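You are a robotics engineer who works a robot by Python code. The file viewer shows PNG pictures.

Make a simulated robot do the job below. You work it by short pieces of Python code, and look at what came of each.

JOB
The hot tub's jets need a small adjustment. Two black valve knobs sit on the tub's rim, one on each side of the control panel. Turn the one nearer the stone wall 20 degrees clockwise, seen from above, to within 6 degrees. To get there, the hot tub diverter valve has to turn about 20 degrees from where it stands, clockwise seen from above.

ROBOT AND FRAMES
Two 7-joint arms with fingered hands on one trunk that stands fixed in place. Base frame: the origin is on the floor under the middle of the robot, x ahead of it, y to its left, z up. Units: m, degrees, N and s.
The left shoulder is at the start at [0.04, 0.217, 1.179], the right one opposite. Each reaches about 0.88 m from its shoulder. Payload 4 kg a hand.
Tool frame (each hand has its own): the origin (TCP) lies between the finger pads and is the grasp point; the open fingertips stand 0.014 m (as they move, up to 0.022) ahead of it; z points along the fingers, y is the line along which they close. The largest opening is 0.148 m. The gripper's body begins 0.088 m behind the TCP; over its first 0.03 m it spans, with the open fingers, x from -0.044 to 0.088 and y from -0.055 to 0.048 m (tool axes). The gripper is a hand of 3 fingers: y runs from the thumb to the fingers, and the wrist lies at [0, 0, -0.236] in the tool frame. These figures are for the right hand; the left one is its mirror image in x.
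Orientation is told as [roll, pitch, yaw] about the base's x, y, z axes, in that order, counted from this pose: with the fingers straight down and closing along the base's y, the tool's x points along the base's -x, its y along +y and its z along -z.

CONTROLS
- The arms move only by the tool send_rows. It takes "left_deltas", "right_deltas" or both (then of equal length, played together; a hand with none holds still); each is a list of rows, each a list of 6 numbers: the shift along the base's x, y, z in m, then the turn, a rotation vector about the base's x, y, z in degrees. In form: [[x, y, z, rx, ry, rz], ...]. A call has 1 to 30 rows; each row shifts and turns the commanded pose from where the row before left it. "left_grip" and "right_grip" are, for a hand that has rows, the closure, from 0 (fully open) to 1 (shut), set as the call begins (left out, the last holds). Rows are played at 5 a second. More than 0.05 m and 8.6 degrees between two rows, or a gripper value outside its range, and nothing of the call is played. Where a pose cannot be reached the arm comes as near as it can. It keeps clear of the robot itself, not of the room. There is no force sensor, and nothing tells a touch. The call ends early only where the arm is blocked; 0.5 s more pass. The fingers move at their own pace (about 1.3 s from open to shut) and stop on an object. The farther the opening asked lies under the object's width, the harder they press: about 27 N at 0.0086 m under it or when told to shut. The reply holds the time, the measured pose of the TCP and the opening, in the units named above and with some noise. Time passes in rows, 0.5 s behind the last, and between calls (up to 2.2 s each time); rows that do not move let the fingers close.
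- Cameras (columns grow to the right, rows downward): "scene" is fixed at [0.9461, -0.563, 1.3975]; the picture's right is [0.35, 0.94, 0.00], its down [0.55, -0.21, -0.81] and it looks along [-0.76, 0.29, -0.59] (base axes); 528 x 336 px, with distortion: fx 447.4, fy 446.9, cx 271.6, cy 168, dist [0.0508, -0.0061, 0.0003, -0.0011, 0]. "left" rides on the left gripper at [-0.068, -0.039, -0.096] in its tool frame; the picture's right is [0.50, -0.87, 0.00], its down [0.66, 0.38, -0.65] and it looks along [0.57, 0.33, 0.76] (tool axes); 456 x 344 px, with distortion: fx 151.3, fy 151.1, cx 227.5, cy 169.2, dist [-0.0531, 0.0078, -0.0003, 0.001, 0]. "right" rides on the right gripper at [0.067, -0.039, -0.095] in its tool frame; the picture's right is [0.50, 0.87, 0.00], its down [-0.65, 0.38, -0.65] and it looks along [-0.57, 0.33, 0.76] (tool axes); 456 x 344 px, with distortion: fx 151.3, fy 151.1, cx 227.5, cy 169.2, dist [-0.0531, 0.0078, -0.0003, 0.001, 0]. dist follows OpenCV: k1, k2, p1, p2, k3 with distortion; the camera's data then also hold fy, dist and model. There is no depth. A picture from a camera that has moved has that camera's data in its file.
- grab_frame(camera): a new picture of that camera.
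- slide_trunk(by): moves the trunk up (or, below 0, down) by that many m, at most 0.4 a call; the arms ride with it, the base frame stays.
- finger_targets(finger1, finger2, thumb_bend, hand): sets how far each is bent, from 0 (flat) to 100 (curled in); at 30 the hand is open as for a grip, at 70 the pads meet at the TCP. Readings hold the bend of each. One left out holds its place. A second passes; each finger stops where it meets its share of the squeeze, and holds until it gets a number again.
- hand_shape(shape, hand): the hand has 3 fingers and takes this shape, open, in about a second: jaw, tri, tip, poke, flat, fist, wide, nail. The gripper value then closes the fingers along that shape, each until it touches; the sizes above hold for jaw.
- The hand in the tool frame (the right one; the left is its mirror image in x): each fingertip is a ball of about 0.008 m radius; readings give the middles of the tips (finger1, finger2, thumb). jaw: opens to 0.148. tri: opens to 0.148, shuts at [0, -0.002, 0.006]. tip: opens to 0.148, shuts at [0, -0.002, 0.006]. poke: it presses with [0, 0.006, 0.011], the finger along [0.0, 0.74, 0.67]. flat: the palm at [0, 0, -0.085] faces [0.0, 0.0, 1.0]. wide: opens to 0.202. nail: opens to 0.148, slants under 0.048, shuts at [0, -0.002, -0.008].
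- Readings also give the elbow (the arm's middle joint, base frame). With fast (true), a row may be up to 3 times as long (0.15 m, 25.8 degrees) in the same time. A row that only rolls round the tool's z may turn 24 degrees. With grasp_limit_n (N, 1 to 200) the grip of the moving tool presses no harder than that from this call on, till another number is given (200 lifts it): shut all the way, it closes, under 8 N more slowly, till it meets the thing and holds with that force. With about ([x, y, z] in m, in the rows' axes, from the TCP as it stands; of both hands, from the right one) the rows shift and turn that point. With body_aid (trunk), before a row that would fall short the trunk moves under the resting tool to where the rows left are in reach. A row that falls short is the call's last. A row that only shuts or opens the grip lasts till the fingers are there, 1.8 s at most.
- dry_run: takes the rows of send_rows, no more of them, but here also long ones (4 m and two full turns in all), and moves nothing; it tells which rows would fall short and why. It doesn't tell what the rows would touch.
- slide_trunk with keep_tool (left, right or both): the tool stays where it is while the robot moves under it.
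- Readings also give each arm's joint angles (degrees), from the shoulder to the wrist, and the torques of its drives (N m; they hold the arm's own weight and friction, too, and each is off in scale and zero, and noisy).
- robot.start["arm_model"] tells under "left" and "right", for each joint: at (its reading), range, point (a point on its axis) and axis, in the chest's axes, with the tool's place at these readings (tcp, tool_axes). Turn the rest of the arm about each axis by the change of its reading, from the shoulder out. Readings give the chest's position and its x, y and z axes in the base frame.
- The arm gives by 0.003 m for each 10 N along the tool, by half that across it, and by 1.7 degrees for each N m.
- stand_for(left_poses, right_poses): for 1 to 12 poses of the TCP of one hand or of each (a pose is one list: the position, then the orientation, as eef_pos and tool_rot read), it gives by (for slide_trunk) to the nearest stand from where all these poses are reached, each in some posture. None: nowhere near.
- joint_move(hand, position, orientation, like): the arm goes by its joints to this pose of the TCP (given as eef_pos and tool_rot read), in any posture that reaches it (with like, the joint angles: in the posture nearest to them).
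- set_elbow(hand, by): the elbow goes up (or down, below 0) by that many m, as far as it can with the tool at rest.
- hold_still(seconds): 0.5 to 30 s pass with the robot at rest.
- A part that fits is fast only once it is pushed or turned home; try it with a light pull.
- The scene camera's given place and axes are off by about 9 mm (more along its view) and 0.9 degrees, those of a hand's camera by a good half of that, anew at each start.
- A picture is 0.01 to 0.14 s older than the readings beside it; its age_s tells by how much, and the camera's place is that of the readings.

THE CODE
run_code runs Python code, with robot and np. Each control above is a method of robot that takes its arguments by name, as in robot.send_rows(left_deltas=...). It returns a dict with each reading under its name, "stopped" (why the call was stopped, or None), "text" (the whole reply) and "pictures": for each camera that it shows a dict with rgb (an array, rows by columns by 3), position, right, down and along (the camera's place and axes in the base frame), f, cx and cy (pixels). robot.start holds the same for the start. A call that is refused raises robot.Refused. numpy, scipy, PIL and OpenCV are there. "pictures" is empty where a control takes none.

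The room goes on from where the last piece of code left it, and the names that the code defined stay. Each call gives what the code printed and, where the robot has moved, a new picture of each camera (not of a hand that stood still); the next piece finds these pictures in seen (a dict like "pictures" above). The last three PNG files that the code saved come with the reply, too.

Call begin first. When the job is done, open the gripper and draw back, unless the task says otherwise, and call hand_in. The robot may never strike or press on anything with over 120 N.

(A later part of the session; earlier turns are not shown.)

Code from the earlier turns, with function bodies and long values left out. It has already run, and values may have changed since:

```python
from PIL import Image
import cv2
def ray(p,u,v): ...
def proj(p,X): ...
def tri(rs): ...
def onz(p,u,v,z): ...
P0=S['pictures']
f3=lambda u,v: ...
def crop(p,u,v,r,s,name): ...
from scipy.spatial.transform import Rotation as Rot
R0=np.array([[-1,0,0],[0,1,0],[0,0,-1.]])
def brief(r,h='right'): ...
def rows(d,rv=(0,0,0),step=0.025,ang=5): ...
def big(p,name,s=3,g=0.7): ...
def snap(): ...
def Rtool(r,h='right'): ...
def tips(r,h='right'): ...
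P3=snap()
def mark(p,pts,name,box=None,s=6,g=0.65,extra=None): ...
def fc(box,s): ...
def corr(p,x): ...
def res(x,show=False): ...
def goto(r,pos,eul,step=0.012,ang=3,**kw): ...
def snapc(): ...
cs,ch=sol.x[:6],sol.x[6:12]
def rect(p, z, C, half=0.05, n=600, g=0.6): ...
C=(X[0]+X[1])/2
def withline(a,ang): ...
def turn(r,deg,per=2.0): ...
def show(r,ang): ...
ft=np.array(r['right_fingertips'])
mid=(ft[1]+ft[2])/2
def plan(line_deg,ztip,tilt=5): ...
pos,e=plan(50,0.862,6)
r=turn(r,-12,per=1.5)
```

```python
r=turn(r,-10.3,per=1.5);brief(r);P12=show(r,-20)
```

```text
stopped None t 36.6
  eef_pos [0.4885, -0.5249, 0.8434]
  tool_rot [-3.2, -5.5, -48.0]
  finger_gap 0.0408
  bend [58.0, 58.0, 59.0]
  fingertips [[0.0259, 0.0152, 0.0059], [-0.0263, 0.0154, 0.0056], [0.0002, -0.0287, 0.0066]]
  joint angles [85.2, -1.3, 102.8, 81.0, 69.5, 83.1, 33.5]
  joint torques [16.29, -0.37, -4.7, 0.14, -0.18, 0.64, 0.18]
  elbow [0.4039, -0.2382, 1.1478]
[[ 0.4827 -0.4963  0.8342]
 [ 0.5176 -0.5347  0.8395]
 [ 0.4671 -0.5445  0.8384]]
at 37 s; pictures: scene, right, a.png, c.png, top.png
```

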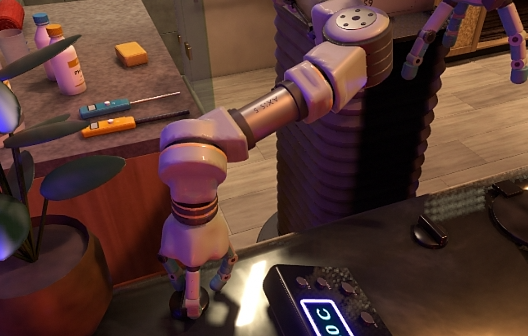

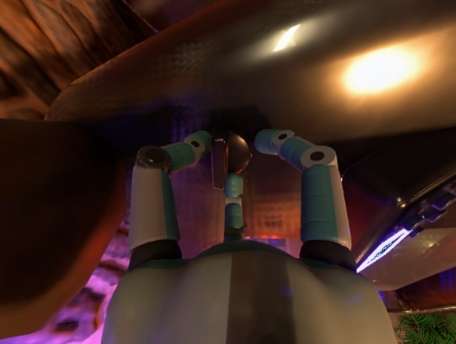

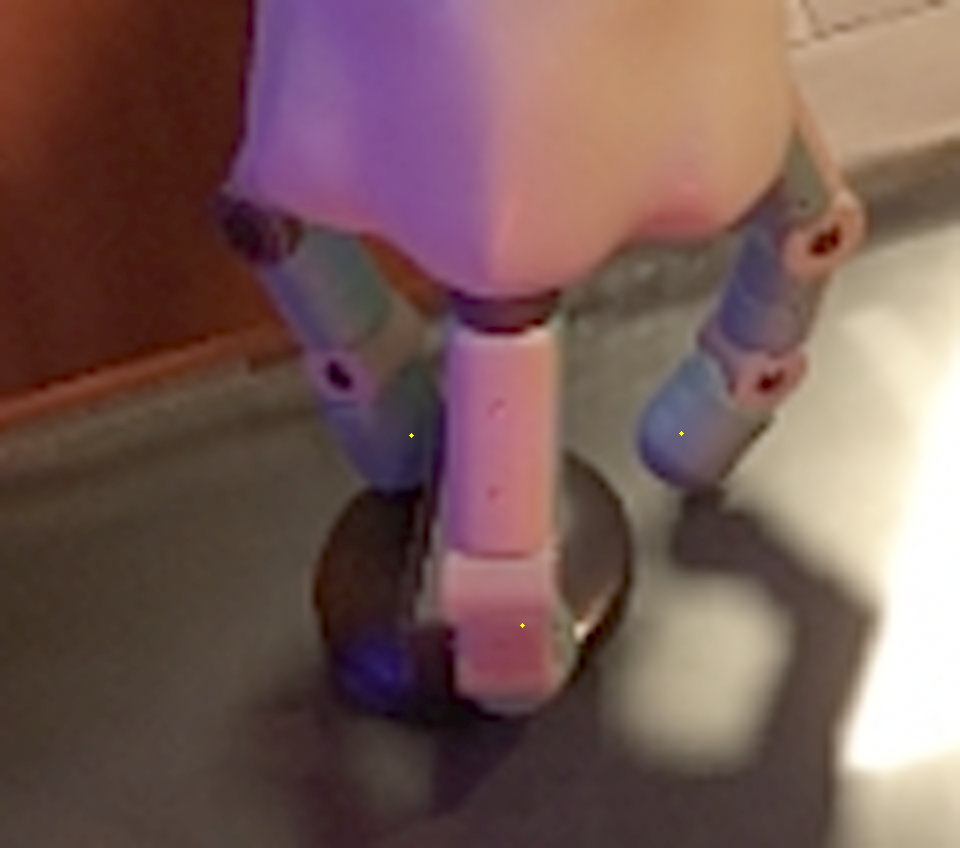

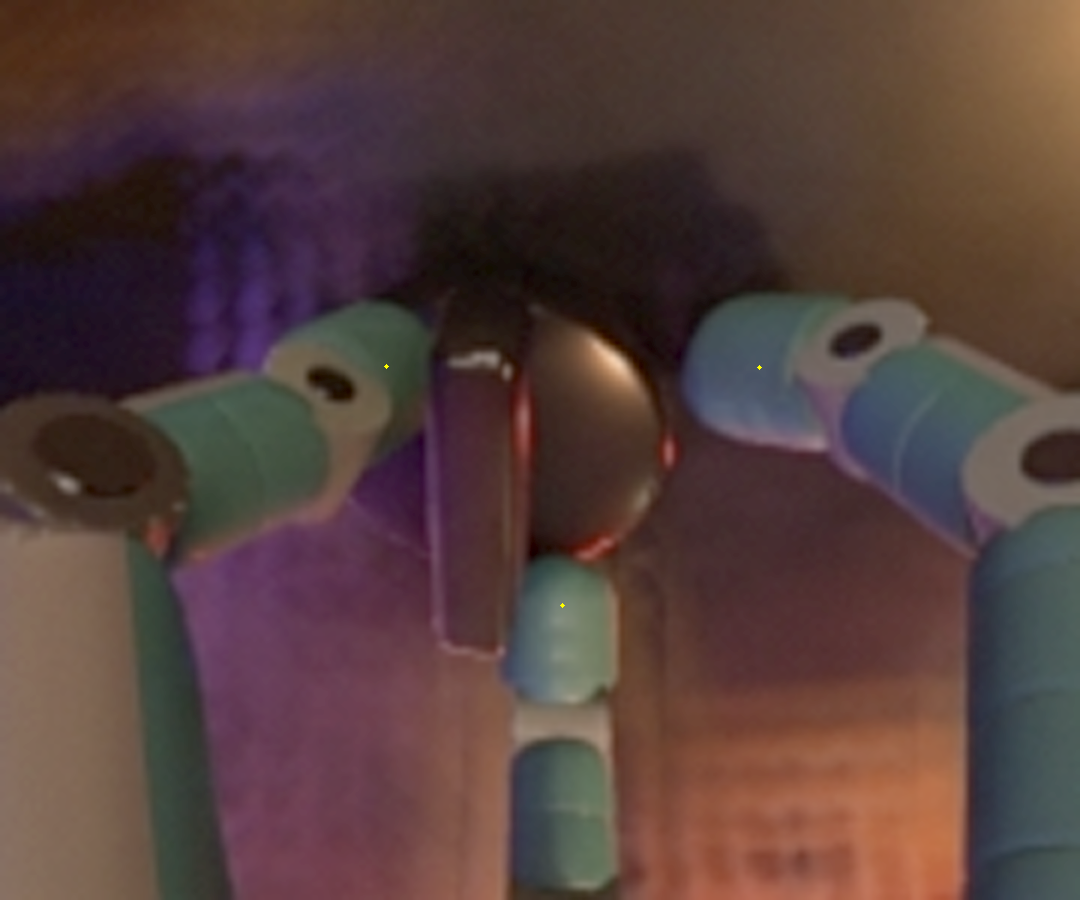

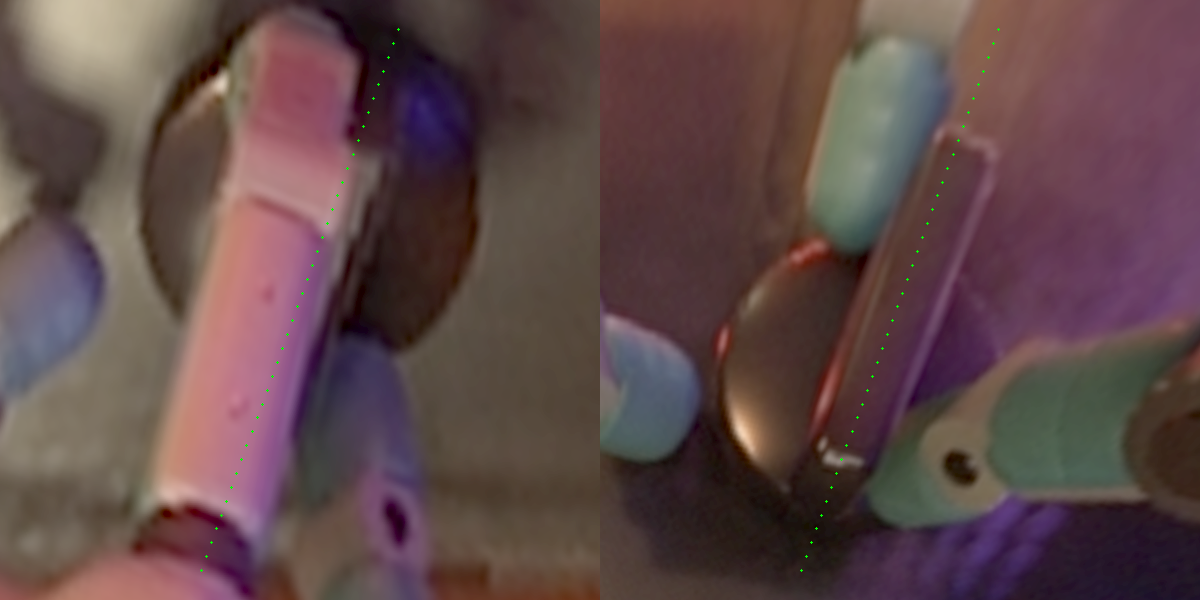

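```python
r=turn(r,14,per=2);print(r['stopped'])
r=robot.send_rows(right_deltas=rows([0,0,0.03],step=0.006));brief(r)
P13=snapc()
r=goto(r,[0.465,-0.50,0.895],[-3,-3,-18])
r=goto(r,[0.4394,-0.4892,0.922],[0,0,0])
r=robot.send_rows(right_deltas=[[0]*6]*6,right_grip=0.0);brief(r)
P14=snapc()
Image.fromarray(np.vstack([np.hstack([withline(rect(corr(P3['scene'],cs),C[2],C),0),withline(rect(corr(P3['right'],ch),C[2],C),0)]),np.hstack([withline(rect(P14['scene'],C[2],C),-20),withline(rect(P14['right'],C[2],C),-20)])])).save('top.png')
Image.fromarray(withline(rect(P13['right'],C[2],C),-20)).save('a.png')
```

```text
None
stopped None t 40.2
  eef_pos [0.4844, -0.5266, 0.8717]
  tool_rot [-3.1, -5.0, -34.5]
  finger_gap 0.0416
  bend [58.0, 58.0, 59.0]
  fingertips [[0.0259, 0.0152, 0.0059], [-0.0255, 0.0158, 0.0063], [-0.0005, -0.03, 0.0065]]
  joint angles [90.4, -0.9, 104.7, 83.8, 66.2, 82.6, 17.7]
  joint torques [18.83, 0.07, -5.76, -0.45, -0.02, -0.14, 0.12]
  elbow [0.4059, -0.2425, 1.1812]
stopped None t 46.1
  eef_pos [0.4382, -0.4892, 0.9235]
  tool_rot [0.1, 0.1, 0.0]
  finger_gap 0.148
  bend [30.0, 30.0, 30.0]
  fingertips [[0.0714, 0.0411, 0.0069], [-0.0711, 0.0412, 0.0062], [-0.0002, -0.0814, 0.0062]]
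  joint angles [103.0, -2.9, 110.6, 96.4, 55.2, 81.9, -22.6]
  joint torques [17.34, -1.44, -5.96, -1.12, 0.05, -0.03, 0.09]
  elbow [0.3974, -0.2275, 1.2564]
at 46 s; pictures: scene, right, top.png, a.png
```

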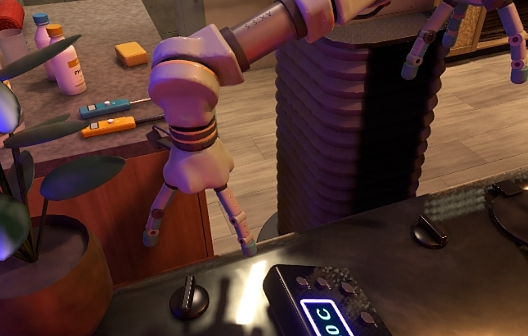

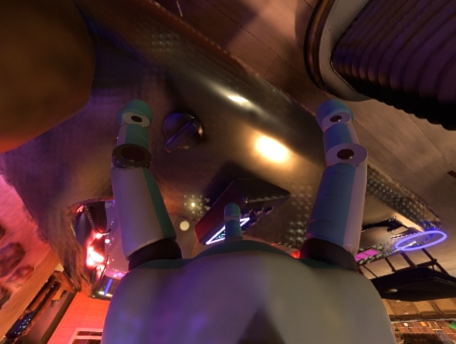

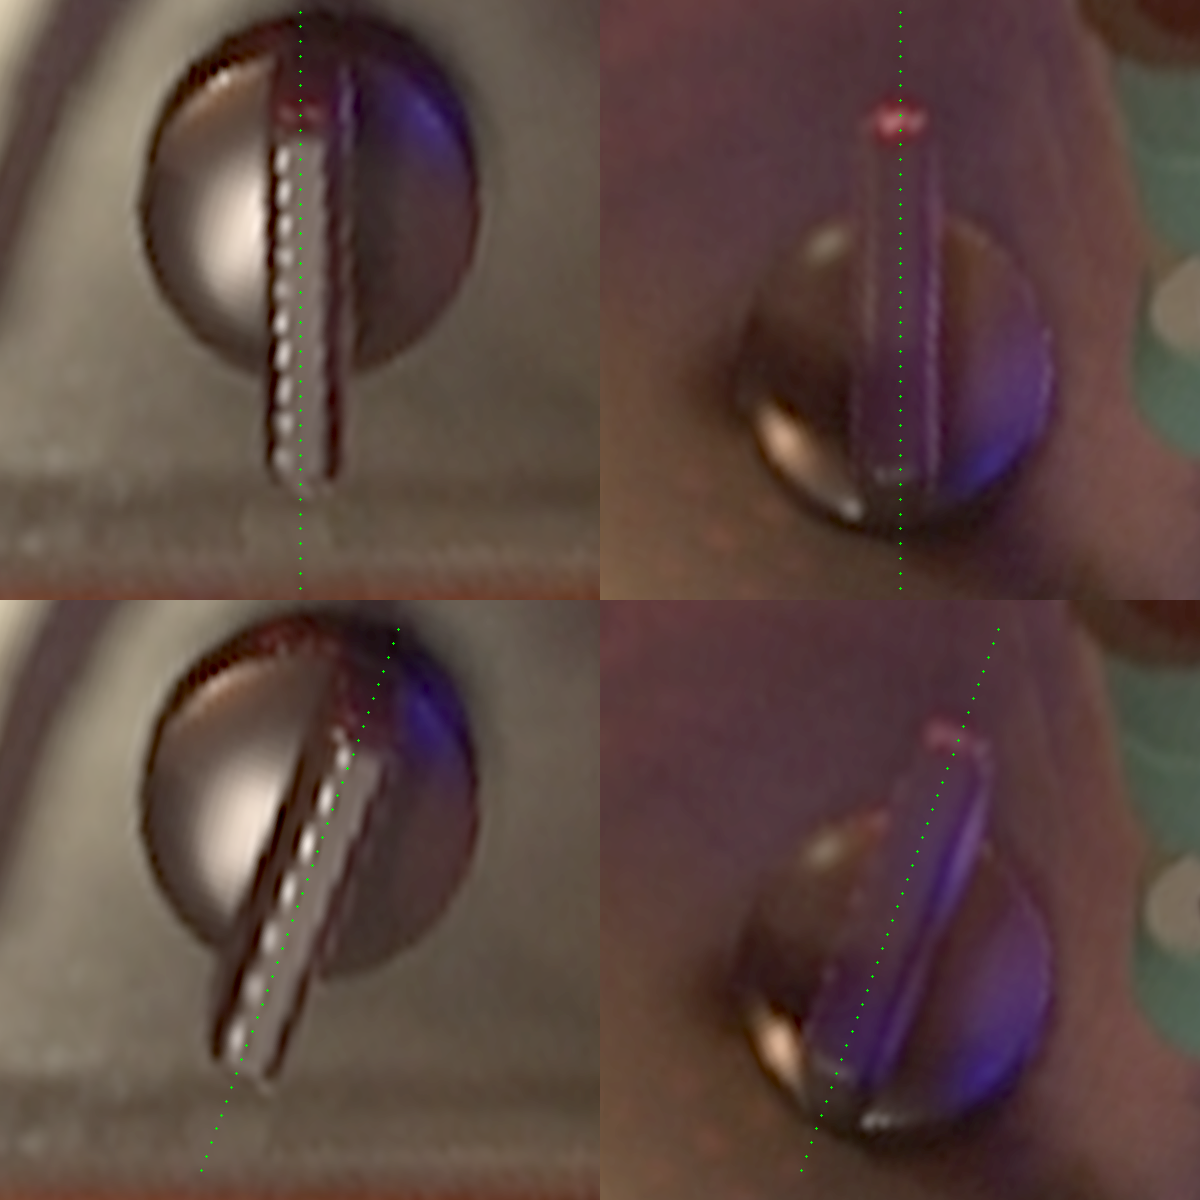

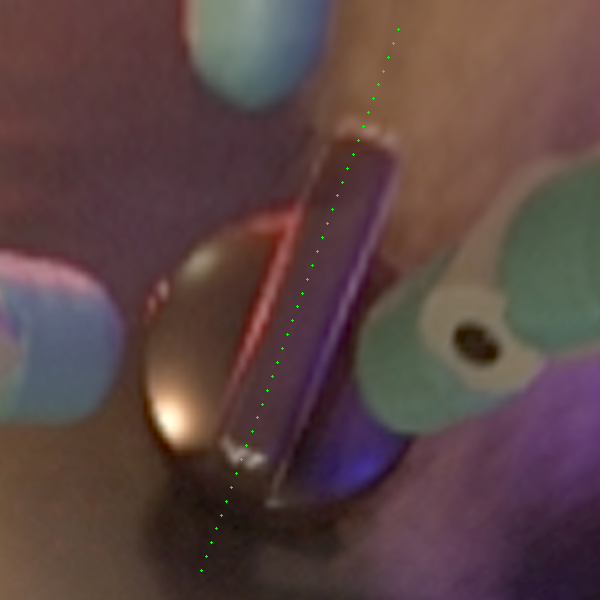

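```python
r=goto(r,[0.385,-0.467,0.965],[0,0,0],step=0.02)
r=goto(r,[0.30,-0.467,1.08],[0,0,0],step=0.02)
r=robot.hold_still(seconds=2);brief(r)
P15=snapc()
a=np.vstack([P0['scene']['rgb'],P15['scene']['rgb']])
Image.fromarray(a).resize((1056,1344),Image.LANCZOS).save('cmp.png')
def barang(p):
    g=rect(p,C[2],C,half=0.04,n=320).astype(float).mean(2)
    best=[]
    for ang in np.arange(-35,15,0.25):
        M=cv2.getRotationMatrix2D((159.5,159.5),-ang,1);w=cv2.warpAffine(g,M,(320,320))[70:260,135:185]
        best.append((np.sum(np.diff(w.mean(0))**2),ang))
    return max(best)[1]
print('start',barang(corr(P0['scene'],cs)),'end',barang(P15['scene']))
```

```text
stopped None t 51.7
  eef_pos [0.2995, -0.4656, 1.0778]
  tool_rot [0.1, 0.1, 0.0]
  finger_gap 0.148
  bend [30.0, 30.0, 30.0]
  fingertips [[0.0714, 0.0411, 0.0069], [-0.0711, 0.0412, 0.0062], [-0.0002, -0.0814, 0.0062]]
  joint angles [127.2, -7.0, 99.6, 120.3, 35.2, 82.0, -37.7]
  joint torques [12.86, -2.59, -4.69, -2.99, 0.11, 0.01, 0.05]
  elbow [0.3379, -0.1991, 1.4029]
start 0.0 end -21.0
at 52 s; pictures: scene, right, cmp.png
```

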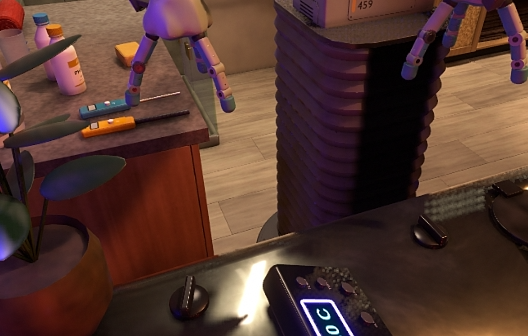

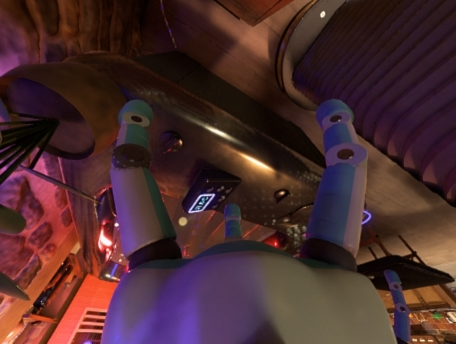

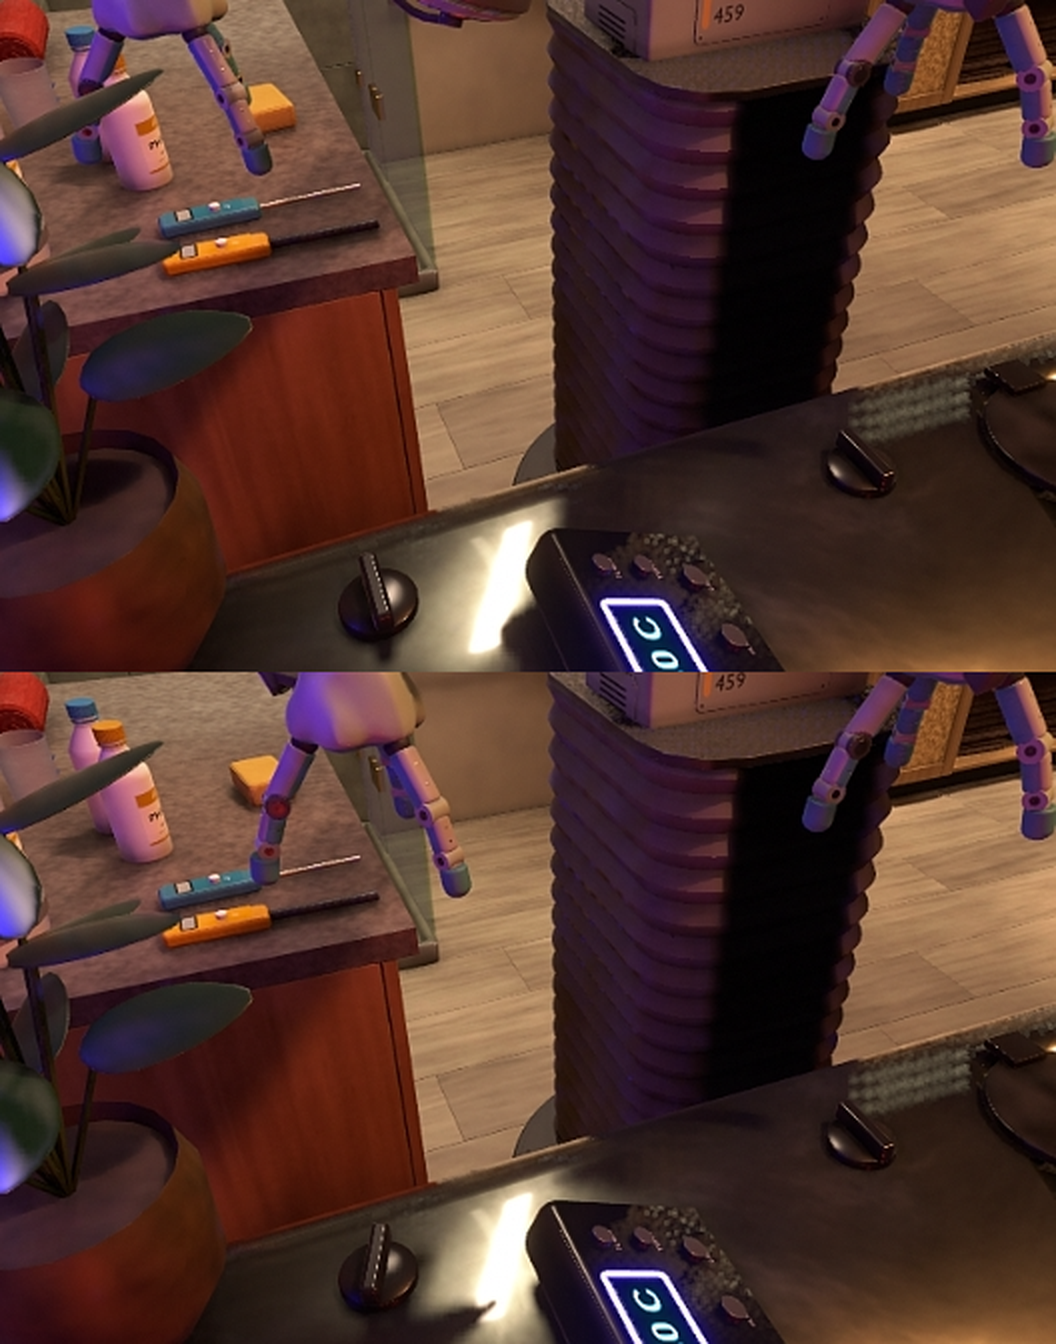

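Request:
hand_in()

```text
Handed in.
```

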